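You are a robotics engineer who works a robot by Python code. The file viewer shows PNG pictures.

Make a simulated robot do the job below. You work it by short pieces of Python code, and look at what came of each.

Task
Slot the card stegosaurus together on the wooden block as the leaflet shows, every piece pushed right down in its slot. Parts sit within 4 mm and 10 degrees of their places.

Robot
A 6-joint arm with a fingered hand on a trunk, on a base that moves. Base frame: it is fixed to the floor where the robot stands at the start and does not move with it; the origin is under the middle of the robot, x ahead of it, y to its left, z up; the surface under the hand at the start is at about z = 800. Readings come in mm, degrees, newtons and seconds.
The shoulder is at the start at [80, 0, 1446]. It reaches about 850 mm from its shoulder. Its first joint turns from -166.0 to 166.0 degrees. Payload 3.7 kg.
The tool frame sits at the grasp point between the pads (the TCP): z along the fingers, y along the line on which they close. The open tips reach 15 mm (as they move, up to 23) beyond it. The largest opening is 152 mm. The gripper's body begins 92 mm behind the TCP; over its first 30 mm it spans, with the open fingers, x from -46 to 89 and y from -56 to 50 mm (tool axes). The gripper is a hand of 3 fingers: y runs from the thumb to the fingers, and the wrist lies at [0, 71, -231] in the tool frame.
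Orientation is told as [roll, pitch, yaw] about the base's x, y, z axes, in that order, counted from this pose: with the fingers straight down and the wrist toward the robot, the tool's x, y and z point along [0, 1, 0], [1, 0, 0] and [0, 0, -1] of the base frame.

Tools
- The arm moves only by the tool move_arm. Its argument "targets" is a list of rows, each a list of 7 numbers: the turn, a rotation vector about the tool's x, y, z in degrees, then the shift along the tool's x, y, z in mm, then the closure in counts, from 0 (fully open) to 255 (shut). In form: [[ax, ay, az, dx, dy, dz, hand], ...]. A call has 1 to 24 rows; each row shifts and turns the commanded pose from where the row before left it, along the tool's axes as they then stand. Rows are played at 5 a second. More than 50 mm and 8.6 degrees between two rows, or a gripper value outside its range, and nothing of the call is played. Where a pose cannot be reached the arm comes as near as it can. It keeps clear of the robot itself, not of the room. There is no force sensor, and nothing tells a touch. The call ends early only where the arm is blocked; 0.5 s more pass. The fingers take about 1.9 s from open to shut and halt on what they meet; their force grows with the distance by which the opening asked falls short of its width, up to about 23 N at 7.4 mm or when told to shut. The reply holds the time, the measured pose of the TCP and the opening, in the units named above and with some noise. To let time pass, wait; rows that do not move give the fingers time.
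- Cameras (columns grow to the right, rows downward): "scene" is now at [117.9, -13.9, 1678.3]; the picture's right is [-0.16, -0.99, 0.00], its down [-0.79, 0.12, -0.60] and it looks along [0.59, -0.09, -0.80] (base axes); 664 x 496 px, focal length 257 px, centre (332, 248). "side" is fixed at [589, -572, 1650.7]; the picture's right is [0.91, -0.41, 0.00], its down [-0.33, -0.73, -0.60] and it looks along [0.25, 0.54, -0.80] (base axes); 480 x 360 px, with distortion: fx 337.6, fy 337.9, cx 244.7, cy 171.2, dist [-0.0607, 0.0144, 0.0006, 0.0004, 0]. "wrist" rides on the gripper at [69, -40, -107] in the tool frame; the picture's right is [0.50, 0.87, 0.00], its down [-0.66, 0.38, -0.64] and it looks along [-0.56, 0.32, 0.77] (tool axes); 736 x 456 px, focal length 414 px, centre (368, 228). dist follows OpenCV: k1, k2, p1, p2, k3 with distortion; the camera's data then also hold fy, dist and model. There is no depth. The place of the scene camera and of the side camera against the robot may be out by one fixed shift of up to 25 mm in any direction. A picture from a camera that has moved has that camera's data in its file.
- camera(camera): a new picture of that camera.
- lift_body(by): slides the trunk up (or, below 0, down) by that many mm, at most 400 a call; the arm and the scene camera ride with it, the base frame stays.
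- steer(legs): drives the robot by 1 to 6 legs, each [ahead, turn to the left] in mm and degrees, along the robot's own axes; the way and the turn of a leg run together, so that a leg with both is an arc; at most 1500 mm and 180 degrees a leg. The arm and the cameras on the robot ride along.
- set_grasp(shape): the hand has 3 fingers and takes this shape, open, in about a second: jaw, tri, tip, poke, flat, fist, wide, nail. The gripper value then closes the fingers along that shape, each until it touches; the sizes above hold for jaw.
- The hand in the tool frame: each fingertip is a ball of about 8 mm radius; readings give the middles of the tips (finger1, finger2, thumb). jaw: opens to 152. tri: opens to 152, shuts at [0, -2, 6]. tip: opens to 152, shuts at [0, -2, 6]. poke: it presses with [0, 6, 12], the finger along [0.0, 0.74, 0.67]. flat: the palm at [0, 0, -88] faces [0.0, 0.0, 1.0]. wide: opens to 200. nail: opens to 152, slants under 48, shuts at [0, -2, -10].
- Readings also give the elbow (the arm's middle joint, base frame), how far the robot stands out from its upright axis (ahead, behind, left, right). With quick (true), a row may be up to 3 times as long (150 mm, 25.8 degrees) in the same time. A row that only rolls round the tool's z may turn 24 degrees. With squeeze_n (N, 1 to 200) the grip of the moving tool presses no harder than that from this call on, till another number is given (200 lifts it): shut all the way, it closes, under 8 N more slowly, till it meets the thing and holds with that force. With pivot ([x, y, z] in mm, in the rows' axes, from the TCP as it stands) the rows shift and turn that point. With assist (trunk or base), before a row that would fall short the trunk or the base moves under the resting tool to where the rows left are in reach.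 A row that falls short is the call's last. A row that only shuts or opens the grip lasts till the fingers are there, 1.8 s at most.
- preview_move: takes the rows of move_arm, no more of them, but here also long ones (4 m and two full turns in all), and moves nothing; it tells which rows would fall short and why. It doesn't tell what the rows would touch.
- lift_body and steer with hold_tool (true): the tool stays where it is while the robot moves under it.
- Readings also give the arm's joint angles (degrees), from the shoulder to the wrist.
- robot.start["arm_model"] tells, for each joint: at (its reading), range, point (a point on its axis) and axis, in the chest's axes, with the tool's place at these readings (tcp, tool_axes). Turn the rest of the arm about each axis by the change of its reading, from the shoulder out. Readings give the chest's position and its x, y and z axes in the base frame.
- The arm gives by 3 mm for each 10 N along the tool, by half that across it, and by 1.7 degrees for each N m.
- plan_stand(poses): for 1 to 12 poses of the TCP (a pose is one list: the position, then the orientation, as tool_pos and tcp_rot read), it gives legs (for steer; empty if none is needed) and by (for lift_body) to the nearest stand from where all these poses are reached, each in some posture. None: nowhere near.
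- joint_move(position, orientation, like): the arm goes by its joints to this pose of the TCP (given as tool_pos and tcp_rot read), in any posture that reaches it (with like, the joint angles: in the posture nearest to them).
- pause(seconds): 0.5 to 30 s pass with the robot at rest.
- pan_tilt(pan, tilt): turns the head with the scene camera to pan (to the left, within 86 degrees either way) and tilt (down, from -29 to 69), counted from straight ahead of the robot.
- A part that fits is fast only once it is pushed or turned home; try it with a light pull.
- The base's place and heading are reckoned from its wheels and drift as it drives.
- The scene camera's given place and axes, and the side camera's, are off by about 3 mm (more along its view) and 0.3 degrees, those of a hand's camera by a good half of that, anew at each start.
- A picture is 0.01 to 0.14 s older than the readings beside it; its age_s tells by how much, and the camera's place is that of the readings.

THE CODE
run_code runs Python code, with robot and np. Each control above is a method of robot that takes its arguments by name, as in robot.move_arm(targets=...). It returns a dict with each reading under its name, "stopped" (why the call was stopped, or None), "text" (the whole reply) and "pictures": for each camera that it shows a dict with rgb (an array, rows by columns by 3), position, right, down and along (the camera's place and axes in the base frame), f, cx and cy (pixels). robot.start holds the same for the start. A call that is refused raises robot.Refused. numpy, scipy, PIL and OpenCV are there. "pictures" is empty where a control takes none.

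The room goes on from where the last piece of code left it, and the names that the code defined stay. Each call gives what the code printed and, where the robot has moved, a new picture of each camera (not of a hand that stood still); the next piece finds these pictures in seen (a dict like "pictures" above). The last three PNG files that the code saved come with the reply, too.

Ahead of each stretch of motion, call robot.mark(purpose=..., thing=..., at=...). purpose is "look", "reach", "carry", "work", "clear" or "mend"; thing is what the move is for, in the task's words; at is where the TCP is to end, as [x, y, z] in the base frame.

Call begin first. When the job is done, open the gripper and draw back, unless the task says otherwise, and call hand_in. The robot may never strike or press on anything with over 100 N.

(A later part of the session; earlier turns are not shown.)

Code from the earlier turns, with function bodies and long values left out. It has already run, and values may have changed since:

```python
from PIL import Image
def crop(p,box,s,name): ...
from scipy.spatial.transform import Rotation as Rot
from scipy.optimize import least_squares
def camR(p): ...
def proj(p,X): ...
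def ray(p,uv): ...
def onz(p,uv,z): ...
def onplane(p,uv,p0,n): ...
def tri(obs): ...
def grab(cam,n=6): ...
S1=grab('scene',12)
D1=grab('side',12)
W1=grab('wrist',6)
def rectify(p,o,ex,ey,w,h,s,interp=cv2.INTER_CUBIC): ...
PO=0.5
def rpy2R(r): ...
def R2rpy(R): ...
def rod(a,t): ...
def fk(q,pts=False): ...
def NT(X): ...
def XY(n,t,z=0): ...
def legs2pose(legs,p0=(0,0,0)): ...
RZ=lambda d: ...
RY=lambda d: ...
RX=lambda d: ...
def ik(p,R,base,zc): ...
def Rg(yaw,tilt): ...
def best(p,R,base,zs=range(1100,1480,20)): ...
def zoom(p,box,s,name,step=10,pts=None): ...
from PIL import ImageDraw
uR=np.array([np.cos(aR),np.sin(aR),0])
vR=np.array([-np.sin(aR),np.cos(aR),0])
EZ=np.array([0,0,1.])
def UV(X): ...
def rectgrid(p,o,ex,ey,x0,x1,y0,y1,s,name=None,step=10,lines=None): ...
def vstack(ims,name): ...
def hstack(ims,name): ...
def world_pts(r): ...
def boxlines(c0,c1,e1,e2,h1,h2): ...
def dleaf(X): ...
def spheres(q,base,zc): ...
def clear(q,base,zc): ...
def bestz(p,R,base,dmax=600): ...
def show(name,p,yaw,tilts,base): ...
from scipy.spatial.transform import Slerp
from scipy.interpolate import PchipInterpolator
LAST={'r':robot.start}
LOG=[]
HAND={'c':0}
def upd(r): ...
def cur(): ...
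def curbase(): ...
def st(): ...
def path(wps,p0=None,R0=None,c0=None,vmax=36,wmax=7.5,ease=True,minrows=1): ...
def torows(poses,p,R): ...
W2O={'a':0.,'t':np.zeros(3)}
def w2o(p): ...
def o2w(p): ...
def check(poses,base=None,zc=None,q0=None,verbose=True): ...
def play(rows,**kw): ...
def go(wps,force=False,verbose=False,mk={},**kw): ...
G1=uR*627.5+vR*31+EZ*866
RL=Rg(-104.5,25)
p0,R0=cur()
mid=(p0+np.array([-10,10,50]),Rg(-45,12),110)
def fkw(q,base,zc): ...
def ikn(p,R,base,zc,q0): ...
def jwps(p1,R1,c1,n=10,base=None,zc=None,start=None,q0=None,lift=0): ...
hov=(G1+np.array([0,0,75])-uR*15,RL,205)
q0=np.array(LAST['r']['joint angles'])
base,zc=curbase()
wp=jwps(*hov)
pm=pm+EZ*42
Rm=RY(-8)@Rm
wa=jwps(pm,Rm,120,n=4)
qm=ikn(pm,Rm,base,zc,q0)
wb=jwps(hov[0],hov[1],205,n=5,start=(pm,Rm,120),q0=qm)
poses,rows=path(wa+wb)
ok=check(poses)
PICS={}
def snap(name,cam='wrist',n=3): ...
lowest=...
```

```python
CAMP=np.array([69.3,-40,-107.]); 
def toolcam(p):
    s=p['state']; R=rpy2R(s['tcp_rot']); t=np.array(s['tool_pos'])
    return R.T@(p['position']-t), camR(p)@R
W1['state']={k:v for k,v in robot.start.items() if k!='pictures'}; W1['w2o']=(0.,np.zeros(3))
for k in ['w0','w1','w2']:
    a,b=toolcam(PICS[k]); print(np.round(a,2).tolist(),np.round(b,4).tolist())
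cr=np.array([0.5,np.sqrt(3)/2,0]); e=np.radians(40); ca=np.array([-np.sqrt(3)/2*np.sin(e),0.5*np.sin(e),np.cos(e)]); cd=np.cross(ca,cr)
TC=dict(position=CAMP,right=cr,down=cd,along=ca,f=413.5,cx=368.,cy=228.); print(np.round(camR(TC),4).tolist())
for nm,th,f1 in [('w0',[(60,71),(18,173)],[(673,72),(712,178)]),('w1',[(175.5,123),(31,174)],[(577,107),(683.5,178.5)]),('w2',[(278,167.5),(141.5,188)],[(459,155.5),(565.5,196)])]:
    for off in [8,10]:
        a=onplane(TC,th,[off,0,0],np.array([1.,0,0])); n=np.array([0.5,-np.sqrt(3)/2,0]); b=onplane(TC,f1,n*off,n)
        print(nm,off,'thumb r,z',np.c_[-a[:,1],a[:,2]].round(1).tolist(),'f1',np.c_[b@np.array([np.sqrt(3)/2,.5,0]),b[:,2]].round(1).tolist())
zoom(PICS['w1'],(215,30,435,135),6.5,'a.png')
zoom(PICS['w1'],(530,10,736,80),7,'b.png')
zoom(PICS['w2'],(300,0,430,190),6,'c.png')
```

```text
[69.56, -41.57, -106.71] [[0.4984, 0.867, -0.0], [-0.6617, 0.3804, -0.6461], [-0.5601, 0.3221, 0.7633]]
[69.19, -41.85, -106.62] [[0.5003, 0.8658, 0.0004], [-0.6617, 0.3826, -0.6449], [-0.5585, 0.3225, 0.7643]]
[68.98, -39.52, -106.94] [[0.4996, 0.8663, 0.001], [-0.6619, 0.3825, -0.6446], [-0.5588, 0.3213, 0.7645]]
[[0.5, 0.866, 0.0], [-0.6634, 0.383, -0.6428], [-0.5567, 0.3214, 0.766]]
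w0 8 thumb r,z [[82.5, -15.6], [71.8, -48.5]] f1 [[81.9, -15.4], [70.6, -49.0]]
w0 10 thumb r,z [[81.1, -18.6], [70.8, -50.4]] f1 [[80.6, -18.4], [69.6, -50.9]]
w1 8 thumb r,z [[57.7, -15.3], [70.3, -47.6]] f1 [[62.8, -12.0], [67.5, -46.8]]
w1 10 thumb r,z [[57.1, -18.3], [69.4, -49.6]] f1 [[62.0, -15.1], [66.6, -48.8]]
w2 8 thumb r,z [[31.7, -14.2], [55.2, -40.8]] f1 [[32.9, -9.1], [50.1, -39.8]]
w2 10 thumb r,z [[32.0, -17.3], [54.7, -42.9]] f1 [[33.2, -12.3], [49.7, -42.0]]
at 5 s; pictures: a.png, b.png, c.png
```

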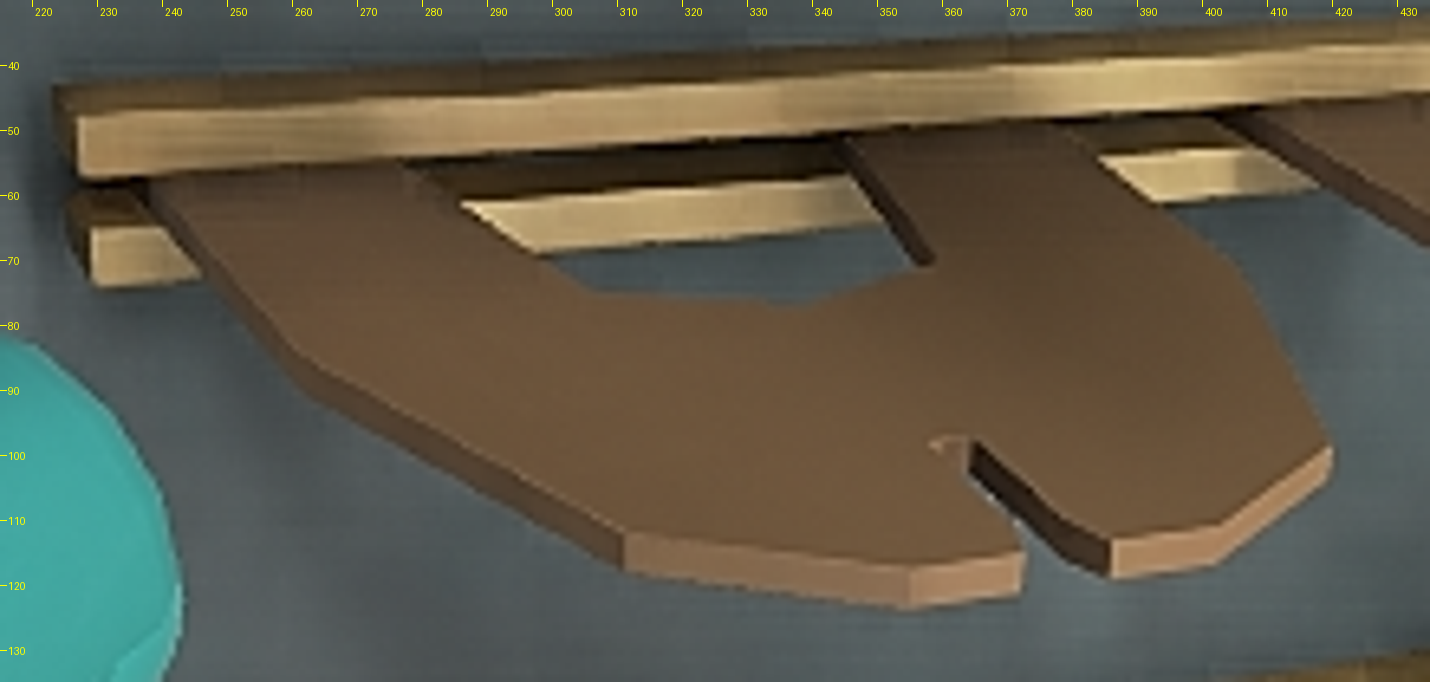

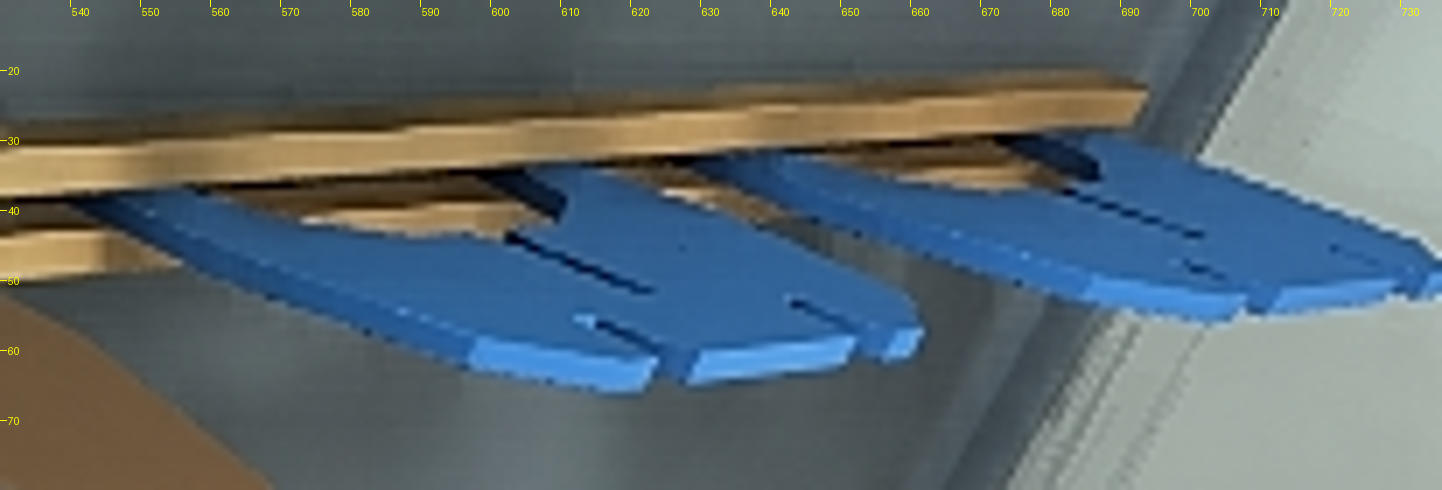

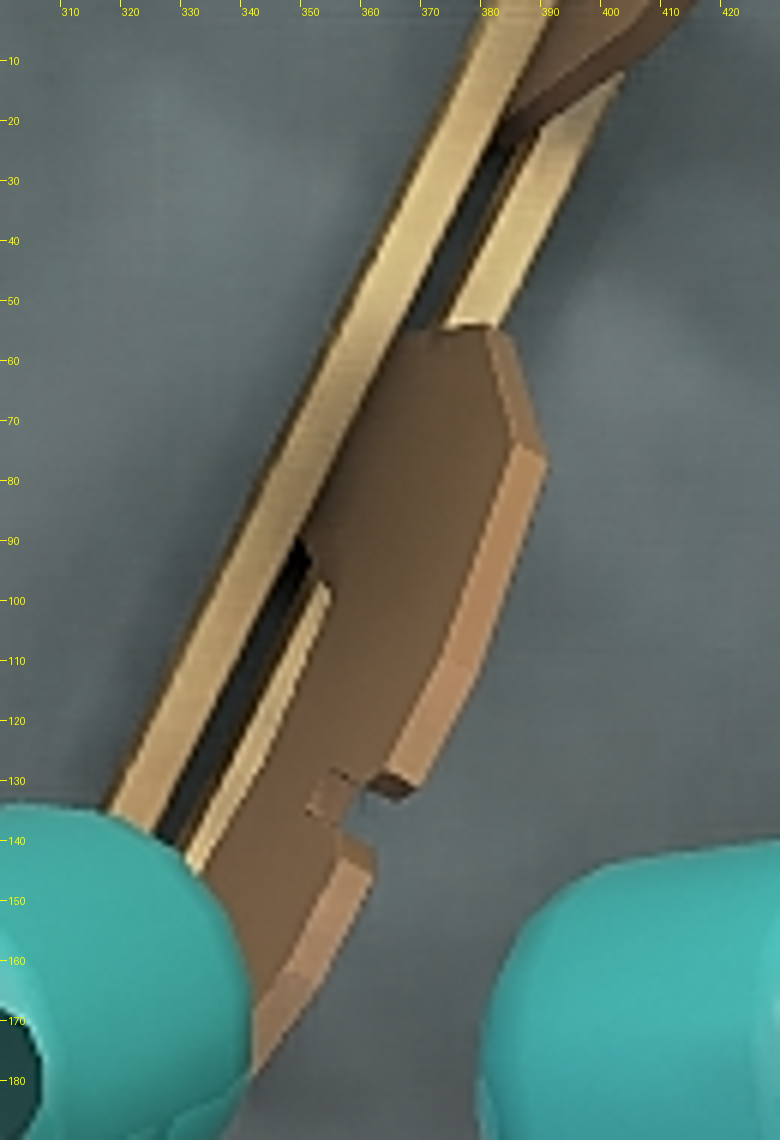

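```python
O={'shL':dict(w0=(459.7,242),w1=(311,111.8)),'tL':dict(w0=(482.6,273.4),w1=(354.7,117),w2=(347,161)),'mL':dict(w0=(493.6,281.7),w1=(372.5,114.7),w2=(356.3,143)),
'mR':dict(w0=(502.3,288.7),w1=(386,112.8),w2=(364.2,127.7)),'tR':dict(w0=(511.6,296),w1=(403,110.3),w2=(373.3,109)),'shR':dict(w0=(523,296),w1=(420,98.3),w2=(385.7,73.5)),
'r1':dict(w0=(427.8,139.5),w1=(227,47.7)),'r2':dict(w0=(421.3,144),w1=(227.3,57.8)),'r3':dict(w0=(416.3,148.7),w1=(228.7,65)),'r4':dict(w0=(410.3,153.3),w1=(229.3,74.2)),
'o1':dict(w0=(228.5,361),w1=(297,342)),'o2':dict(w0=(312.7,399.5),w1=(424.5,295.5),w2=(677.5,198)),'red3':dict(w1=(467,291),),'rr':dict(w0=(269.7,395)),'tail':dict(w0=(569,114),w2=(199,103.5))}
for k,o in O.items():
    if len(o)<2: continue
    X,e=tri([(PICS[n],uv) for n,uv in o.items()]); print(k,UV(X),[x.tolist() for x in e])
for k in ['w0','w1','w2']: print(PICS[k]['poss'])
```

```text
shL [601.4  32.1 881.7] [[-0.0, 0.1], [0.0, -0.1]]
tL [618.   31.5 890.7] [[0.3, -0.0], [-0.2, 0.3], [-0.0, -0.2]]
mL [626.6  31.6 890.9] [[-0.2, 0.4], [-0.3, 0.1], [-0.4, -0.5]]
mR [633.6  31.6 891. ] [[-0.6, 0.3], [0.1, 0.1], [-0.7, -0.5]]
tR [642.2  31.6 890.9] [[-0.3, 0.8], [-0.7, -0.0], [-0.6, -0.9]]
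shR [658.4  31.3 880.9] [[-0.5, 0.6], [-0.2, -0.3], [-0.5, -0.5]]
r1 [583.   37.7 811.6] [[-0.2, 0.4], [-0.2, -0.5]]
r2 [582.3  33.  812.1] [[-0.4, 0.7], [-0.3, -1.0]]
r3 [582.7  29.  811.7] [[-0.3, 0.5], [-0.2, -0.6]]
r4 [582.3  24.5 812.2] [[-0.4, 0.7], [-0.3, -0.8]]
o1 [ 604.6 -194.2  843.7] [[-0.3, 0.6], [-0.1, -0.5]]
o2 [ 689.2 -163.   865.8] [[18.5, 11.3], [-24.2, 10.7], [-1.6, -9.9]]
tail [607.6 100.9 839.2] [[-3.0, 1.6], [-2.9, -1.7]]
[[ 486.   -26.4 1028.8]
 [ 486.   -26.4 1028.8]
 [ 486.   -26.4 1028.8]
 [ 486.   -26.4 1028.8]
 [ 486.   -26.4 1028.8]
 [ 486.   -26.4 1028.8]]
[[ 550.3  -26.  1038.4]
 [ 550.3  -26.  1038.4]
 [ 550.3  -26.  1038.4]]
[[ 627.5  -89.5 1065.4]
 [ 627.5  -89.5 1065.4]
 [ 627.5  -89.5 1065.4]]
at 5 s; pictures: none, as the robot has not moved
```

```python
open('/workdir/fitlib.py','w').write(r'''
from scipy.spatial import cKDTree
from scipy.ndimage import map_coordinates, gaussian_filter1d
def inpoly(P,poly):
    x,y=P[...,0][...,None],P[...,1][...,None]; a=poly; b=np.roll(poly,-1,0)
    c=((a[:,1]>y)!=(b[:,1]>y))&(x<(b[:,0]-a[:,0])*(y-a[:,1])/(b[:,1]-a[:,1]+1e-12)+a[:,0])
    return c.sum(-1)%2==1
def sym(h):
    h=np.array(h,float); m=h[::-1]*[-1,1]
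    if abs(h[-1,0])<1e-9: m=m[1:]
    if abs(h[0,0])<1e-9: m=m[:-1]
    return np.vstack([h,m])
class Card:
    def __init__(s,poly,th,R,t,fit=True,name='',mask=None): s.poly=np.asarray(poly,float); s.th=th; s.R=R; s.t=np.asarray(t,float); s.fit=fit; s.name=name; s.mask=mask
    def w(s,P): return np.asarray(P,float)@s.R.T+s.t
    def edges(s):
        n=len(s.poly); F=np.c_[s.poly[:,0],np.full(n,s.th/2),s.poly[:,1]]; B=F*[1,-1,1]
        return s.w(np.vstack([F,B,F])),s.w(np.vstack([np.roll(F,-1,0),np.roll(B,-1,0),B]))
    def blocks(s,X,C,eps=0.12):
        x=(X-s.t)@s.R; c=(C-s.t)@s.R; d=c-x; L=np.linalg.norm(d,axis=1); d=d/L[:,None]; h=s.th/2-0.01
        dy=np.where(np.abs(d[:,1])<1e-6,1e-6,d[:,1]); t1=(h-x[:,1])/dy; t2=(-h-x[:,1])/dy
        lo=np.maximum(np.minimum(t1,t2),eps); hi=np.minimum(np.maximum(t1,t2),L); ok=hi>lo; out=np.zeros(len(X),bool)
        if ok.any():
            f=np.array([0,.03,.1,.2,.35,.5,.65,.8,.9,1]); tt=lo[ok,None]+f*(hi-lo)[ok,None]
            P=x[ok,None,:][...,[0,2]]+tt[...,None]*d[ok,None,:][...,[0,2]]
            out[ok]=inpoly(P,s.poly).any(1)
        return out
def rect(a0,a1,b0,b1): return np.array([[a0,b0],[a1,b0],[a1,b1],[a0,b1]],float)
def finger_caps(tips):
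    out=[]
    for tp in np.array(tips,float):
        r=np.hypot(tp[0],tp[1]); az=np.degrees(np.arctan2(tp[1],tp[0])); az=min([30,150,-90],key=lambda a:abs((a-az+180)%360-180)) if r<30 else az
        e=np.array([np.cos(np.radians(az)),np.sin(np.radians(az)),0]); r=tp@e
        dj=np.array([np.interp(r,[8,15.6,21,44,51,84],[26,32.9,32,62.8,58,82]),np.interp(r,[8,15.6,21,44,51,84],[-12,-11,-14,-12,-15,-15.5])])
        mj=np.array([np.interp(r,[8,15.6,21,44,51,84],[43,50,55,67.5,70,71]),np.interp(r,[8,15.6,21,44,51,84],[-39,-39.8,-40.8,-46.8,-47.6,-49])])
        J=[tp-np.array([0,0,1.]),e*dj[0]+EZ*dj[1],e*mj[0]+EZ*mj[1],e*30-EZ*112]
        out+=[(J[0],J[1],10.,11.5),(J[1],J[2],11.5,11.5),(J[2],J[3],12.5,13.)]
    return out
def finger_spheres(tips,n=8):
    S=[]
    for a,b,r0,r1 in finger_caps(tips):
        for f in np.linspace(0,1,n): S.append(np.r_[a+f*(b-a),r0+f*(r1-r0)])
    return np.array(S)
def toolpose(p):
    R=camR(p).T@camR(TC); U,_,V=np.linalg.svd(R); R=U@V
    return p['position']-R@TC['position'],R
def finger_block(p,X,grow=1.):
    if 'state' not in p or p['f']<400: return np.zeros(len(X),bool)
    t,R=toolpose(p); S=finger_spheres(p['state']['fingertips'],12); c=S[:,:3]@R.T+t-p['position']
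    d=X-p['position']; L=np.linalg.norm(d,axis=1); d=d/L[:,None]; s=np.minimum(d@c.T,L[:,None])
    return (((c*c).sum(1)[None]-2*s*(d@c.T)+s*s)<(S[:,3]+grow)**2).any(1)
def samples(p,objs,step=2.5,only=None,fing=True):
    H,Wd=p['rgb'].shape[:2]; out=[]
    for i,o in enumerate(objs):
        if not(o.fit if only is None else i in only): continue
        A,B=o.edges(); za=(A-p['position'])@p['along']; zb=(B-p['position'])@p['along']
        for j in np.where((za>20)&(zb>20))[0]:
            L=np.linalg.norm(proj(p,A[j])-proj(p,B[j]))
            if L<2.5 or L>5000: continue
            n=max(int((L-2)/step),1); t=(1+(np.arange(n)+.5)/n*(L-2))/L
            t=t/zb[j]/(t/zb[j]+(1-t)/za[j]); out.append(np.c_[np.full(n,i),np.full(n,j),t,A[j]+t[:,None]*(B[j]-A[j]),np.tile(B[j]-A[j],(n,1))])
    if not out: return None
    o=np.vstack(out); X=o[:,3:6]; uv=proj(p,X); k=(uv[:,0]>4)&(uv[:,0]<Wd-4)&(uv[:,1]>4)&(uv[:,1]<H-4)
    o=o[k]; X=X[k]; uv=uv[k]
    if len(o)==0: return None
    v=np.ones(len(o),bool)
    for i,ob in enumerate(objs):
        v&=~ob.blocks(X,p['position'])
        if ob.mask is not None:
            m=o[:,0]==i; v[m]&=ob.mask((X[m]-ob.t)@ob.R)
    if fing: v&=~finger_block(p,X)
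    o=o[v]; X=X[v]; uv=uv[v]
    if len(o)==0: return None
    T=proj(p,X+o[:,6:9]*1e-3)-uv; T/=np.linalg.norm(T,axis=1,keepdims=True)
    return dict(i=o[:,0].astype(int),j=o[:,1].astype(int),t=o[:,2],uv=uv,n=np.c_[-T[:,1],T[:,0]],T=T,X=X)
def search(p,s,rng,gmin=4.,near=1.8):
    if 'lin' not in p: p['lin']=p['rgb'].astype(np.float32)
    d=np.arange(-rng-2.5,rng+2.51,0.25); prof=0
    for a in (-0.8,0,0.8):
        P=s['uv'][:,None,:]+d[None,:,None]*s['n'][:,None,:]+a*s['T'][:,None,:]-PO
        prof=prof+np.stack([map_coordinates(p['lin'][...,c],[P[...,1],P[...,0]],order=1,mode='nearest') for c in range(3)],-1)/3
    g=np.linalg.norm(gaussian_filter1d(prof,2.0,axis=1,order=1),axis=-1)*4
    pk=np.zeros_like(g,bool); pk[:,1:-1]=(g[:,1:-1]>=g[:,:-2])&(g[:,1:-1]>g[:,2:]); pk&=(np.abs(d)<=rng)[None]&(g>gmin)
    sc=np.where(pk,np.sqrt(np.minimum(g,40))*np.exp(-d**2/(2*(rng*0.7)**2)),0); k=sc.argmax(1); ok=sc.max(1)>0; k=np.clip(k,1,len(d)-2); r=np.arange(len(k))
    den=g[r,k-1]-2*g[r,k]+g[r,k+1]; off=d[k]+0.25*0.5*(g[r,k-1]-g[r,k+1])/np.where(np.abs(den)<1e-6,-1e-6,den)
    w=np.minimum(g[r,k],20)/20
    for a,b in cKDTree(s['uv']).query_pairs(2.6):
        if (s['i'][a]!=s['i'][b] or s['j'][a]!=s['j'][b]) and abs(s['n'][a]@s['n'][b])>0.9:
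            dd=s['uv'][a]-s['uv'][b]
            if abs(dd@s['n'][a])<near and abs(dd@s['T'][a])<1.5: w[a]*=0.5; w[b]*=0.5
    o={k2:v[ok] for k2,v in s.items()}; o['m']=(s['uv']+off[:,None]*s['n'])[ok]; o['w']=w[ok]; o['frac']=ok.mean()
    return o
def efit(model,x0,sig,rngs=(4,3,2,1.5,1.2),step=2.5,xp=None,verbose=True,extra=None):
    """model(x)-> list of (pic,objs)"""
    x=np.array(x0,float); xp=x.copy() if xp is None else np.array(xp,float); sig=np.array(sig,float)*np.ones(len(x))
    for rng in rngs:
        cs=[]
        for p,objs in model(x):
            s=samples(p,objs,step); cs.append(None if s is None else search(p,s,rng))
        def res(x,raw=False):
            out=[]
            for (p,objs),c in zip(model(x),cs):
                if c is None or len(c['i'])==0: out.append(np.zeros(0)); continue
                X=np.zeros((len(c['i']),3))
                for i in np.unique(c['i']):
                    A,B=objs[i].edges(); m=c['i']==i; j=c['j'][m]; X[m]=A[j]+c['t'][m,None]*(B[j]-A[j])
                e=((proj(p,X)-c['m'])*c['n']).sum(1)
                if raw: out.append(e); continue
                f=max(rng/4,0.35); out.append(np.sqrt(c['w'])*np.sign(e)*f*np.sqrt(np.log1p((e/f)**2))/0.5)
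            if raw: return out
            return np.concatenate(out+[(x-xp)/sig]+([extra(x)] if extra else []))
        f=least_squares(res,x,max_nfev=12,diff_step=None,x_scale=1.0); x=f.x
    E=res(x,True); sd=np.sqrt(np.diag(np.linalg.inv(f.jac.T@f.jac)))
    info=[(len(e),round(float(np.median(np.abs(e))),2),round(float(c['frac']),2)) if len(e) else None for e,c in zip(E,cs)]
    if verbose: print('fit (n,med px,frac):',info)
    efit.info=info
    return x,sd
def overlay(p,objs,box=None,s=3,name=None,pad=12,allobj=False,maxw=1400,maxh=900):
    sm=samples(p,objs,step=3.,only=range(len(objs)) if allobj else None)
    H,Wd=p['rgb'].shape[:2]
    if box is None:
        if sm is None: box=(0,0,Wd,H)
        else:
            lo=np.maximum(sm['uv'].min(0)-pad,0).astype(int); hi=np.minimum(sm['uv'].max(0)+pad,[Wd,H]).astype(int); box=(lo[0],lo[1],hi[0],hi[1])
    s=min(s,maxw/(box[2]-box[0]),maxh/(box[3]-box[1]))
    im=Image.fromarray(p['rgb']).crop(box); im=im.resize((int(im.width*s),int(im.height*s)),Image.BICUBIC); d=ImageDraw.Draw(im)
    if sm is not None:
        for q in (sm['uv']-box[:2])*s: d.ellipse([q[0]-1,q[1]-1,q[0]+0.6,q[1]+0.6],fill=(255,0,255))
    d.text((2,2),str(tuple(int(b) for b in box))+' x%.2f'%s,fill=(255,255,0))
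    if name: im.save(name)
    return im
def camadj(p,d):
    q=dict(p); M=Rot.from_rotvec(np.radians(d[3:6])).as_matrix()
    q['position']=p['position']+d[:3]
    for k in ('right','down','along'): q[k]=M@p[k]
    return q
''')
exec(open('/workdir/fitlib.py').read())
for k in ['w0','w1','w2']: PICS[k]['lin']=PICS[k]['rgb'].astype(np.float32)
RACK=[(583,1020,31),(583,890,-42.5),(645,946,-117.5),(583,1008,-190.5)]
def rails(x):
    yaw,ztop,gap,wd,hh=x[:5]; out=[]
    for i in range(4):
        u0,u1,v=x[5+3*i:8+3*i]
        for sgn in (1,-1): out.append(Card(rect(u0,u1,-hh,0),wd,RZ(yaw),RZ(yaw)@np.array([0,v+sgn*(gap+wd)/2,ztop])))
    return out
x0=[-14.5,812,4,4.6,8]+[a for r in RACK for a in r]
for k,nm in zip(['w0','w1','w2'],'abc'): overlay(PICS[k],rails(x0),box=(0,0,736,456),s=1.9,name=nm+'.png')
```

```text
at 5 s; pictures: a.png, b.png, c.png
```

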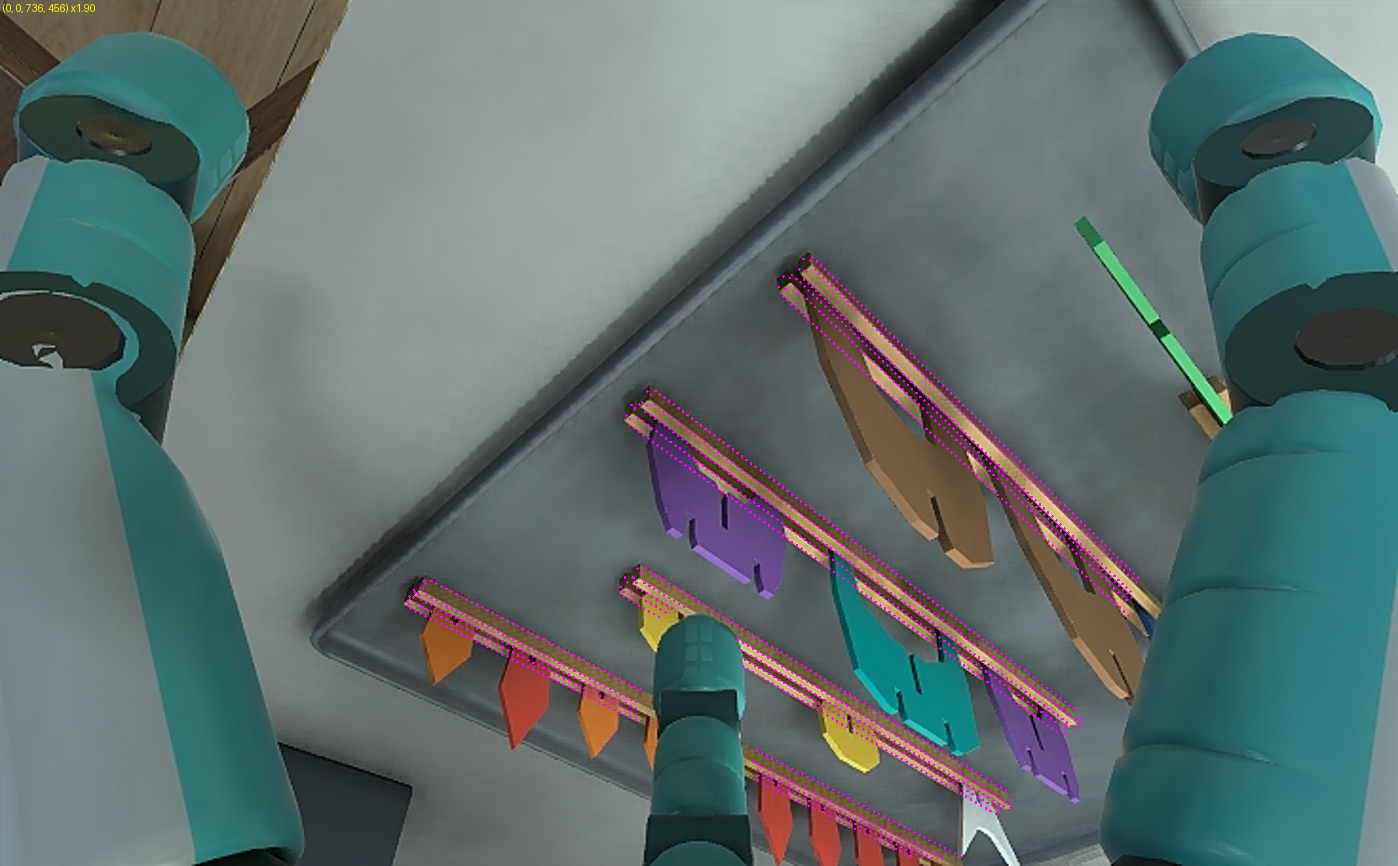

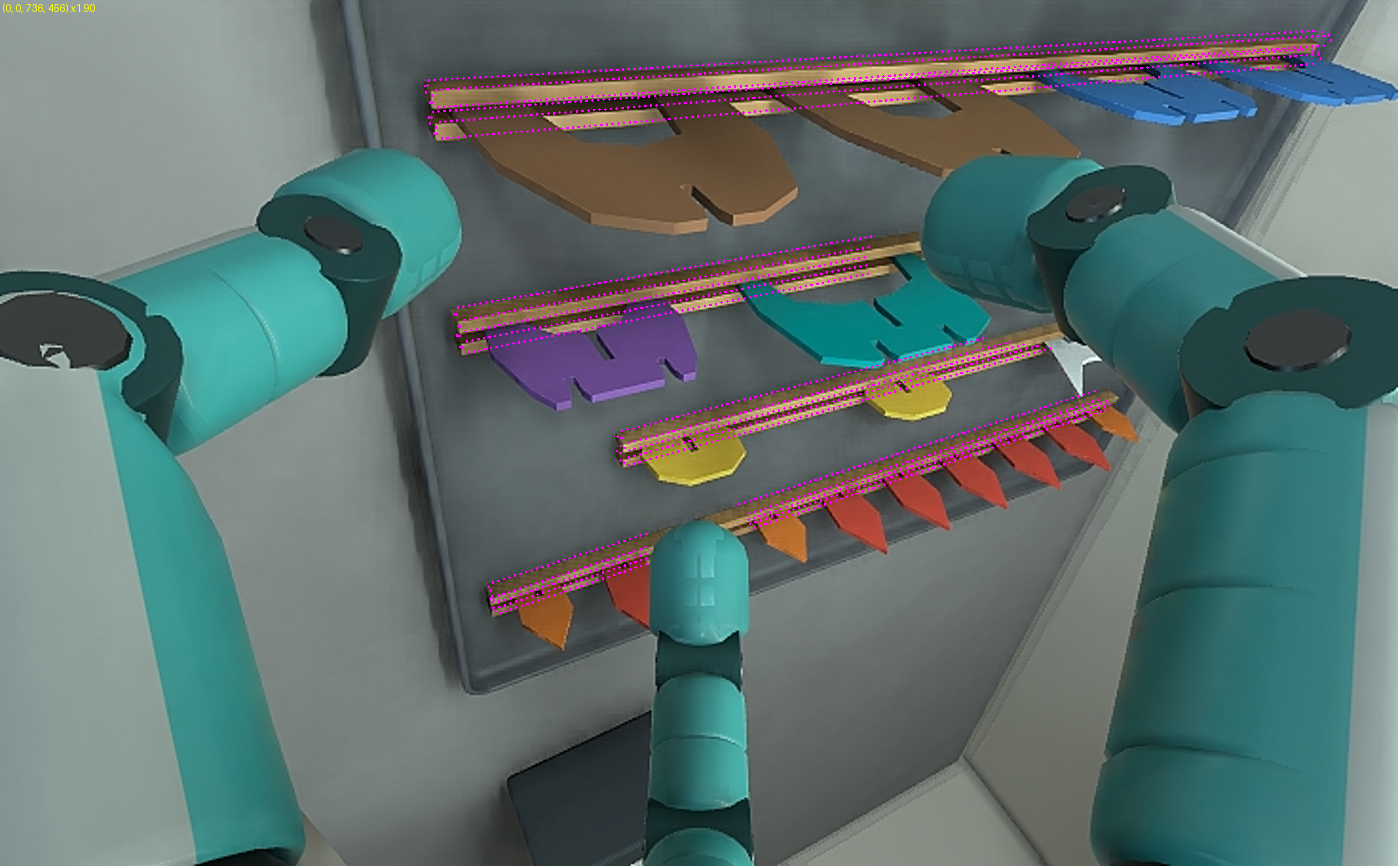

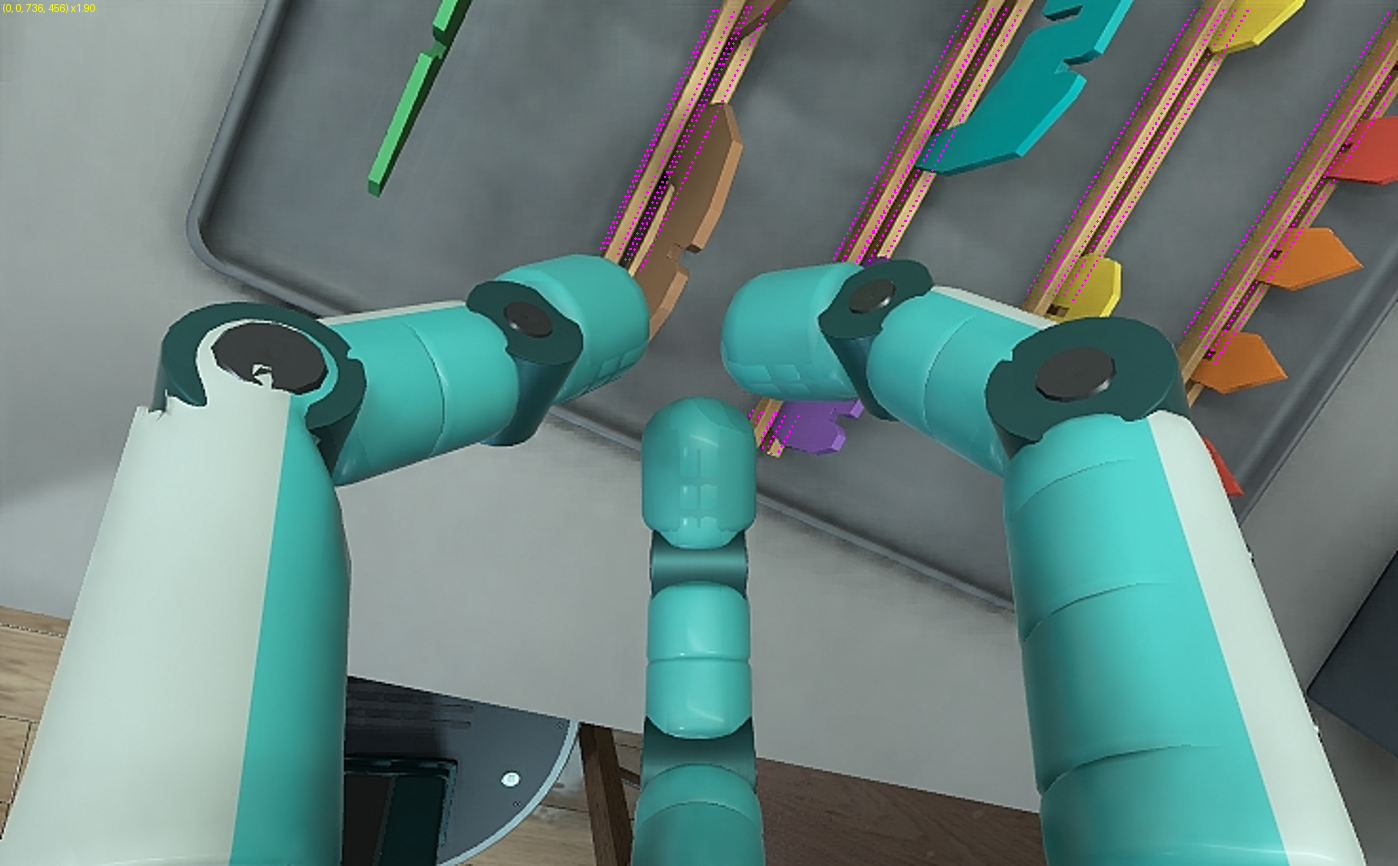

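```python
dy=-0.55
x0=[-14.5+dy,812,4,4.6,8]+[a for r in [(583,1012,31+5.6),(583,890,-43+5.6),(645,946,-117+5.6),(583,1012,-191+5.6)] for a in r]
ks=['w0','w1','w2']
xr,sd=efit(lambda x:[(PICS[k],rails(x)) for k in ks],x0,[1,3,1,1,2]+[5,10,3]*4,rngs=(3,2.5,2,1.5,1.2),step=4)
np.set_printoptions(precision=2); print(xr,sd)
aR=np.radians(xr[0]); uR=np.array([np.cos(aR),np.sin(aR),0]); vR=np.array([-np.sin(aR),np.cos(aR),0]); YR=xr[0]
VR=xr[7::3]; ZF=xr[1]-xr[4]
RAILS=rails(xr)
for r in RAILS: r.fit=False
W1_=PICS['w1']
vstack([rectgrid(PICS['w0'],(VR[1]+1.5)*vR+ZF*EZ,uR,EZ,580,790,0,80,7),rectgrid(W1_,(VR[1]+1.5)*vR+ZF*EZ,uR,EZ,580,790,0,80,7)],'a.png')
vstack([rectgrid(W1_,(VR[0]+1.5)*vR+ZF*EZ,uR,EZ,800,1010,0,80,7),rectgrid(W1_,(VR[2]+1.5)*vR+ZF*EZ,uR,EZ,645,855,0,45,7),rectgrid(W1_,(VR[3]+1.5)*vR+ZF*EZ,uR,EZ,580,1020,0,65,3.35)],'b.png')
```

```text
fit (n,med px,frac): [(1089, 0.68, 0.84), (1461, 0.22, 0.9), (830, 0.12, 0.9)]
[ -14.85  809.54    4.13    4.75    8.74  583.62 1014.99   33.28  583.4   891.25  -40.94  646.32  952.26 -116.35  583.5  1012.83 -190.73] [0.01 0.1  0.03 0.02 0.05 0.13 0.9  0.1  0.16 0.97 0.1  0.18 0.94 0.13 0.17 1.61 0.15]
at 5 s; pictures: a.png, b.png
```

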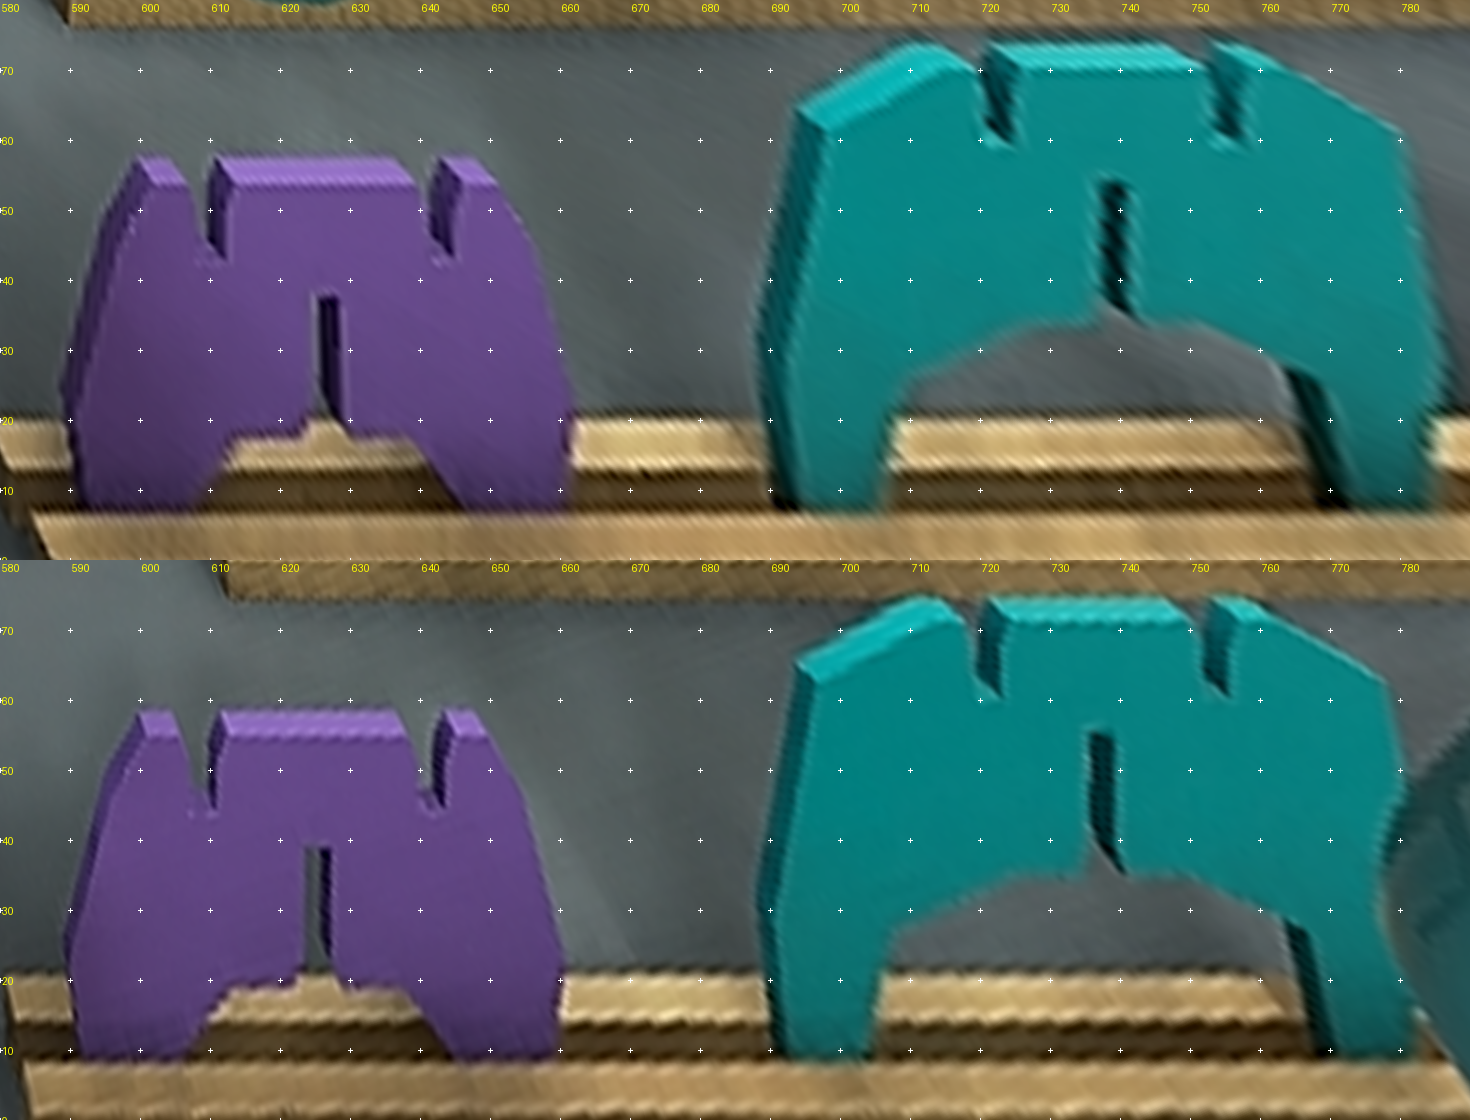

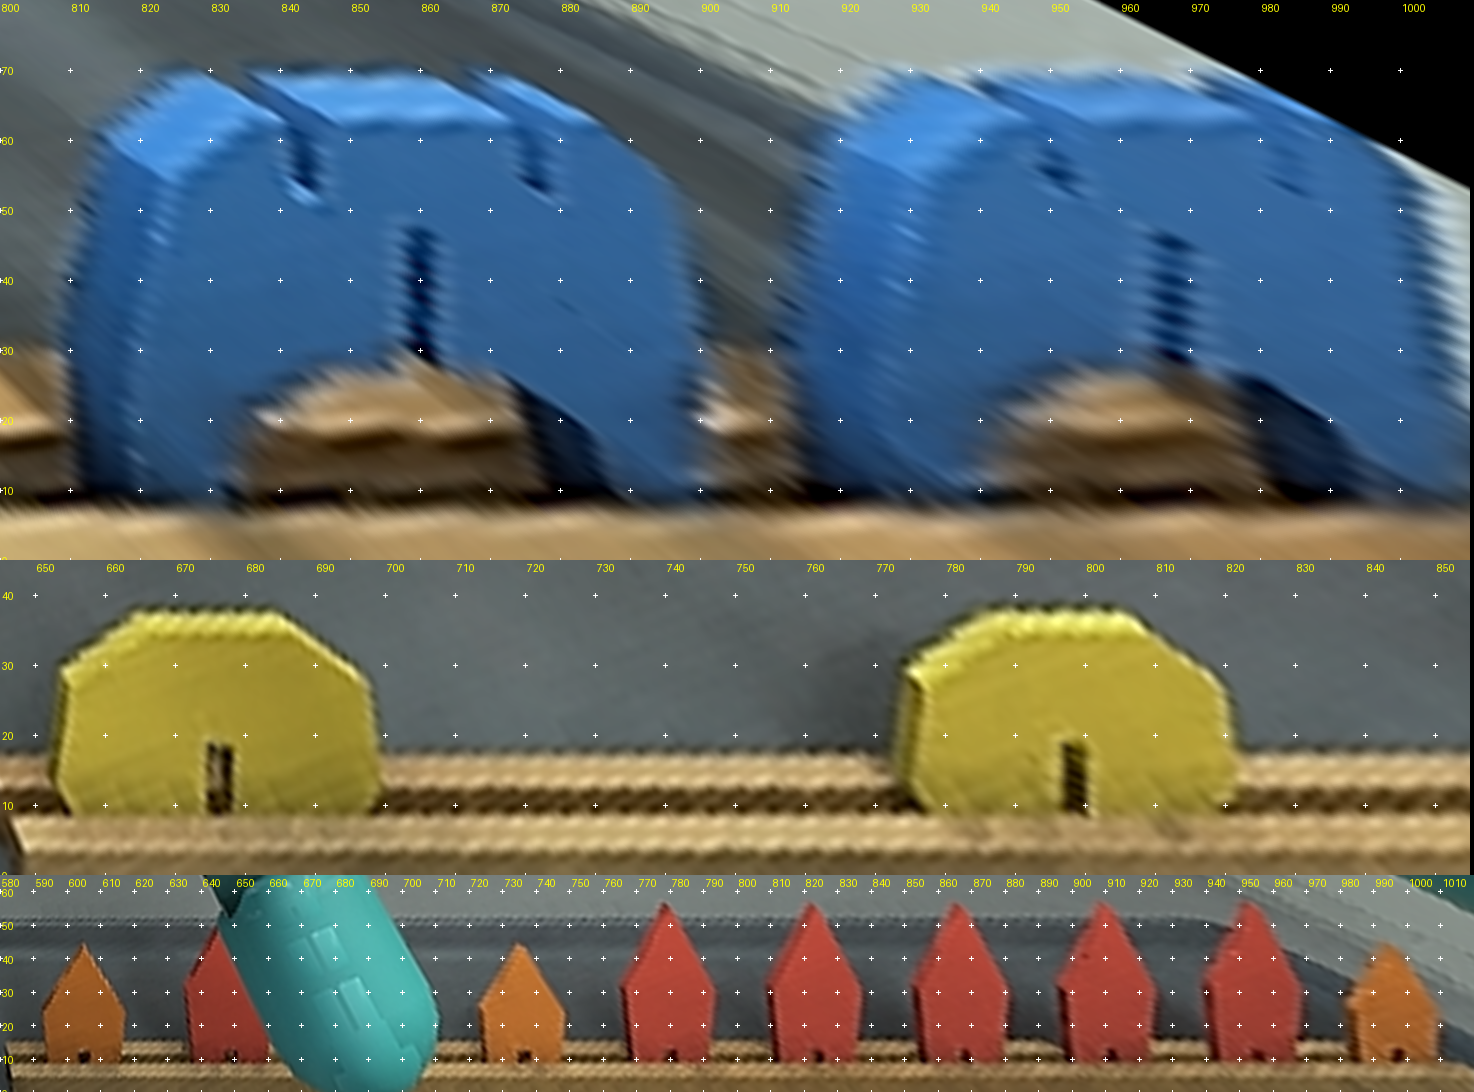

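```python
SH={}
def shape(kind,x,sl):
    w,m,c=sl  # half slot width, half mouth, chamfer depth
    if kind=='leg':
        return sym([(0,x[0]),(x[1],x[2]),(x[3],0),(x[4],0),(x[5],x[6]),(x[7],x[8]),(x[9],x[10]),(m,x[10]),(w,x[10]-c),(w,x[11]),(0,x[11])])
    if kind in('teal','blue','pur'):
        e,mo,a1,a2,b2,a3,a4,a5,b5,a6,b6,a7,H,s,d=x
        return sym([(0,e),(w,e),(w,mo+c),(m,mo),(a1,mo),(a2,b2),(a3,0),(a4,0),(a5,b5),(a6,b6),(a7,H),(s+m,H),(s+w,H-c),(s+w,H-d),(s-w,H-d),(s-w,H-c),(s-m,H),(0,H)])
    if kind=='yel':
        return sym([(0,x[0]),(w,x[0]),(w,c),(m,0),(x[1],0),(x[2],x[3]),(x[4],x[5]),(x[6],x[7]),(0,x[7])])
    if kind in('red','org'):
        return sym([(0,x[0]),(w,x[0]),(w,c),(m,0),(x[1],0),(x[2],x[3]),(0,x[4])])
    if kind=='spk':
        return sym([(0,x[0]),(w,x[0]),(w,c),(m,0),(x[1],0),(x[2],x[3]),(x[4],x[5]),(x[6],x[7]),(0,x[8])])
def simplify(P):
    a=P-np.roll(P,1,0); b=np.roll(P,-1,0)-P
    return P[~((np.abs(P[:,0])<1e-9)&(np.abs(a[:,1])<1e-9)&(np.abs(b[:,1])<1e-9))]
SP=dict(leg=[46,16,40,21,40,38.5,48,28.5,78,12,88,70],teal=[55,35,12,30,27.5,34,44,46.5,30,41,62,23,71,16,11],blue=[47,27,12,25,20,28,39,41,26,35,54,23,63,16,11],
 pur=[39,19,12,16,14,20,33,35,22,29,47,24,55,16,11],yel=[19,17,23,12,21.5,27.5,10,35],red=[12.5,10.5,13.3,31,56],org=[12.5,10,11.7,24,44],spk=[16,12,17,12,36,58,10,35,31])
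SL=[1.85,3.5,4.5]; TH=3.0
def poly(kind): return simplify(shape(kind,SP[kind],SL))
PC={'leg1':('leg',0,631),'leg2':('leg',0,737),'blue1':('blue',0,859.5),'blue2':('blue',0,967),'pur1':('pur',1,625.5),'teal':('teal',1,737.5),'pur2':('pur',1,846),'y1':('yel',2,676),'y2':('yel',2,798.5),'spk':('spk',2,920),
 'o1':('org',3,605),'r1':('red',3,648.5),'o2':('org',3,692),'o3':('org',3,736),'r2':('red',3,779.5),'r3':('red',3,823.5),'r4':('red',3,867),'r5':('red',3,911),'r6':('red',3,955),'o4':('org',3,997)}
MOUNT=np.zeros(6)
def mounted(p,m):
    q=dict(p); C=camR(p); M=Rot.from_rotvec(np.radians(m[3:6])).as_matrix()
    q['position']=p['position']+C.T@m[:3]; q['right'],q['down'],q['along']=M.T@C
    return q
def rackcard(kind,pl,th,xr,row,u,dv,lean):
    R=RZ(xr[0]); return Card(pl,th,R@RX(lean),R@np.array([u,xr[7+3*row]+dv,xr[1]-xr[4]]))
PX={k:np.array([v[2],0,0.]) for k,v in PC.items()}
def trayobjs(xr_=None,fit=()):
    xr_=xr if xr_ is None else xr_
    o=rails(xr_)
    for r in o: r.fit='rails' in fit
    for k,(kind,row,_) in PC.items():
        if k in GONE: continue
        c=rackcard(kind,poly(kind),TH,xr_,row,*PX[k]); c.fit=k in fit or 'all' in fit; c.name=k; o.append(c)
    return o
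GONE=set()
x0=np.r_[xr,MOUNT]
def m1(x):
    o=trayobjs(x[:17],('rails',)); return [(mounted(PICS[k],x[17:]),o) for k in ks]
x,sd=efit(m1,x0,[1,3,1,1,2]+[5,10,3]*4+[1.5]*3+[.2]*3,rngs=(2.5,2,1.5,1.2),step=5); print(x,sd)
xr=x[:17]; MOUNT=x[17:]
for k,nm in zip(['w0','w1'],'ab'): overlay(mounted(PICS[k],MOUNT),trayobjs(fit=('all',)),s=2.6,name=nm+'.png')
```

```text
fit (n,med px,frac): [(821, 0.11, 1.0), (1006, 0.14, 0.99), (610, 0.1, 0.99)]
[ -14.9   808.1     4.1     4.83    8.1   582.41 1016.26   34.77  582.43  891.5   -39.89  645.83  953.21 -115.67  582.53 1012.83 -190.39   -0.36   -1.19
   -0.68   -0.01   -0.06    0.  ] [ 0.06  1.46  0.04  0.03  0.06  0.39  2.84  0.5   0.37  2.24  0.71  0.71  2.51  1.06  0.4  10.    1.45  0.19  0.5   0.31  0.02  0.04  0.05]
at 5 s; pictures: a.png, b.png
```

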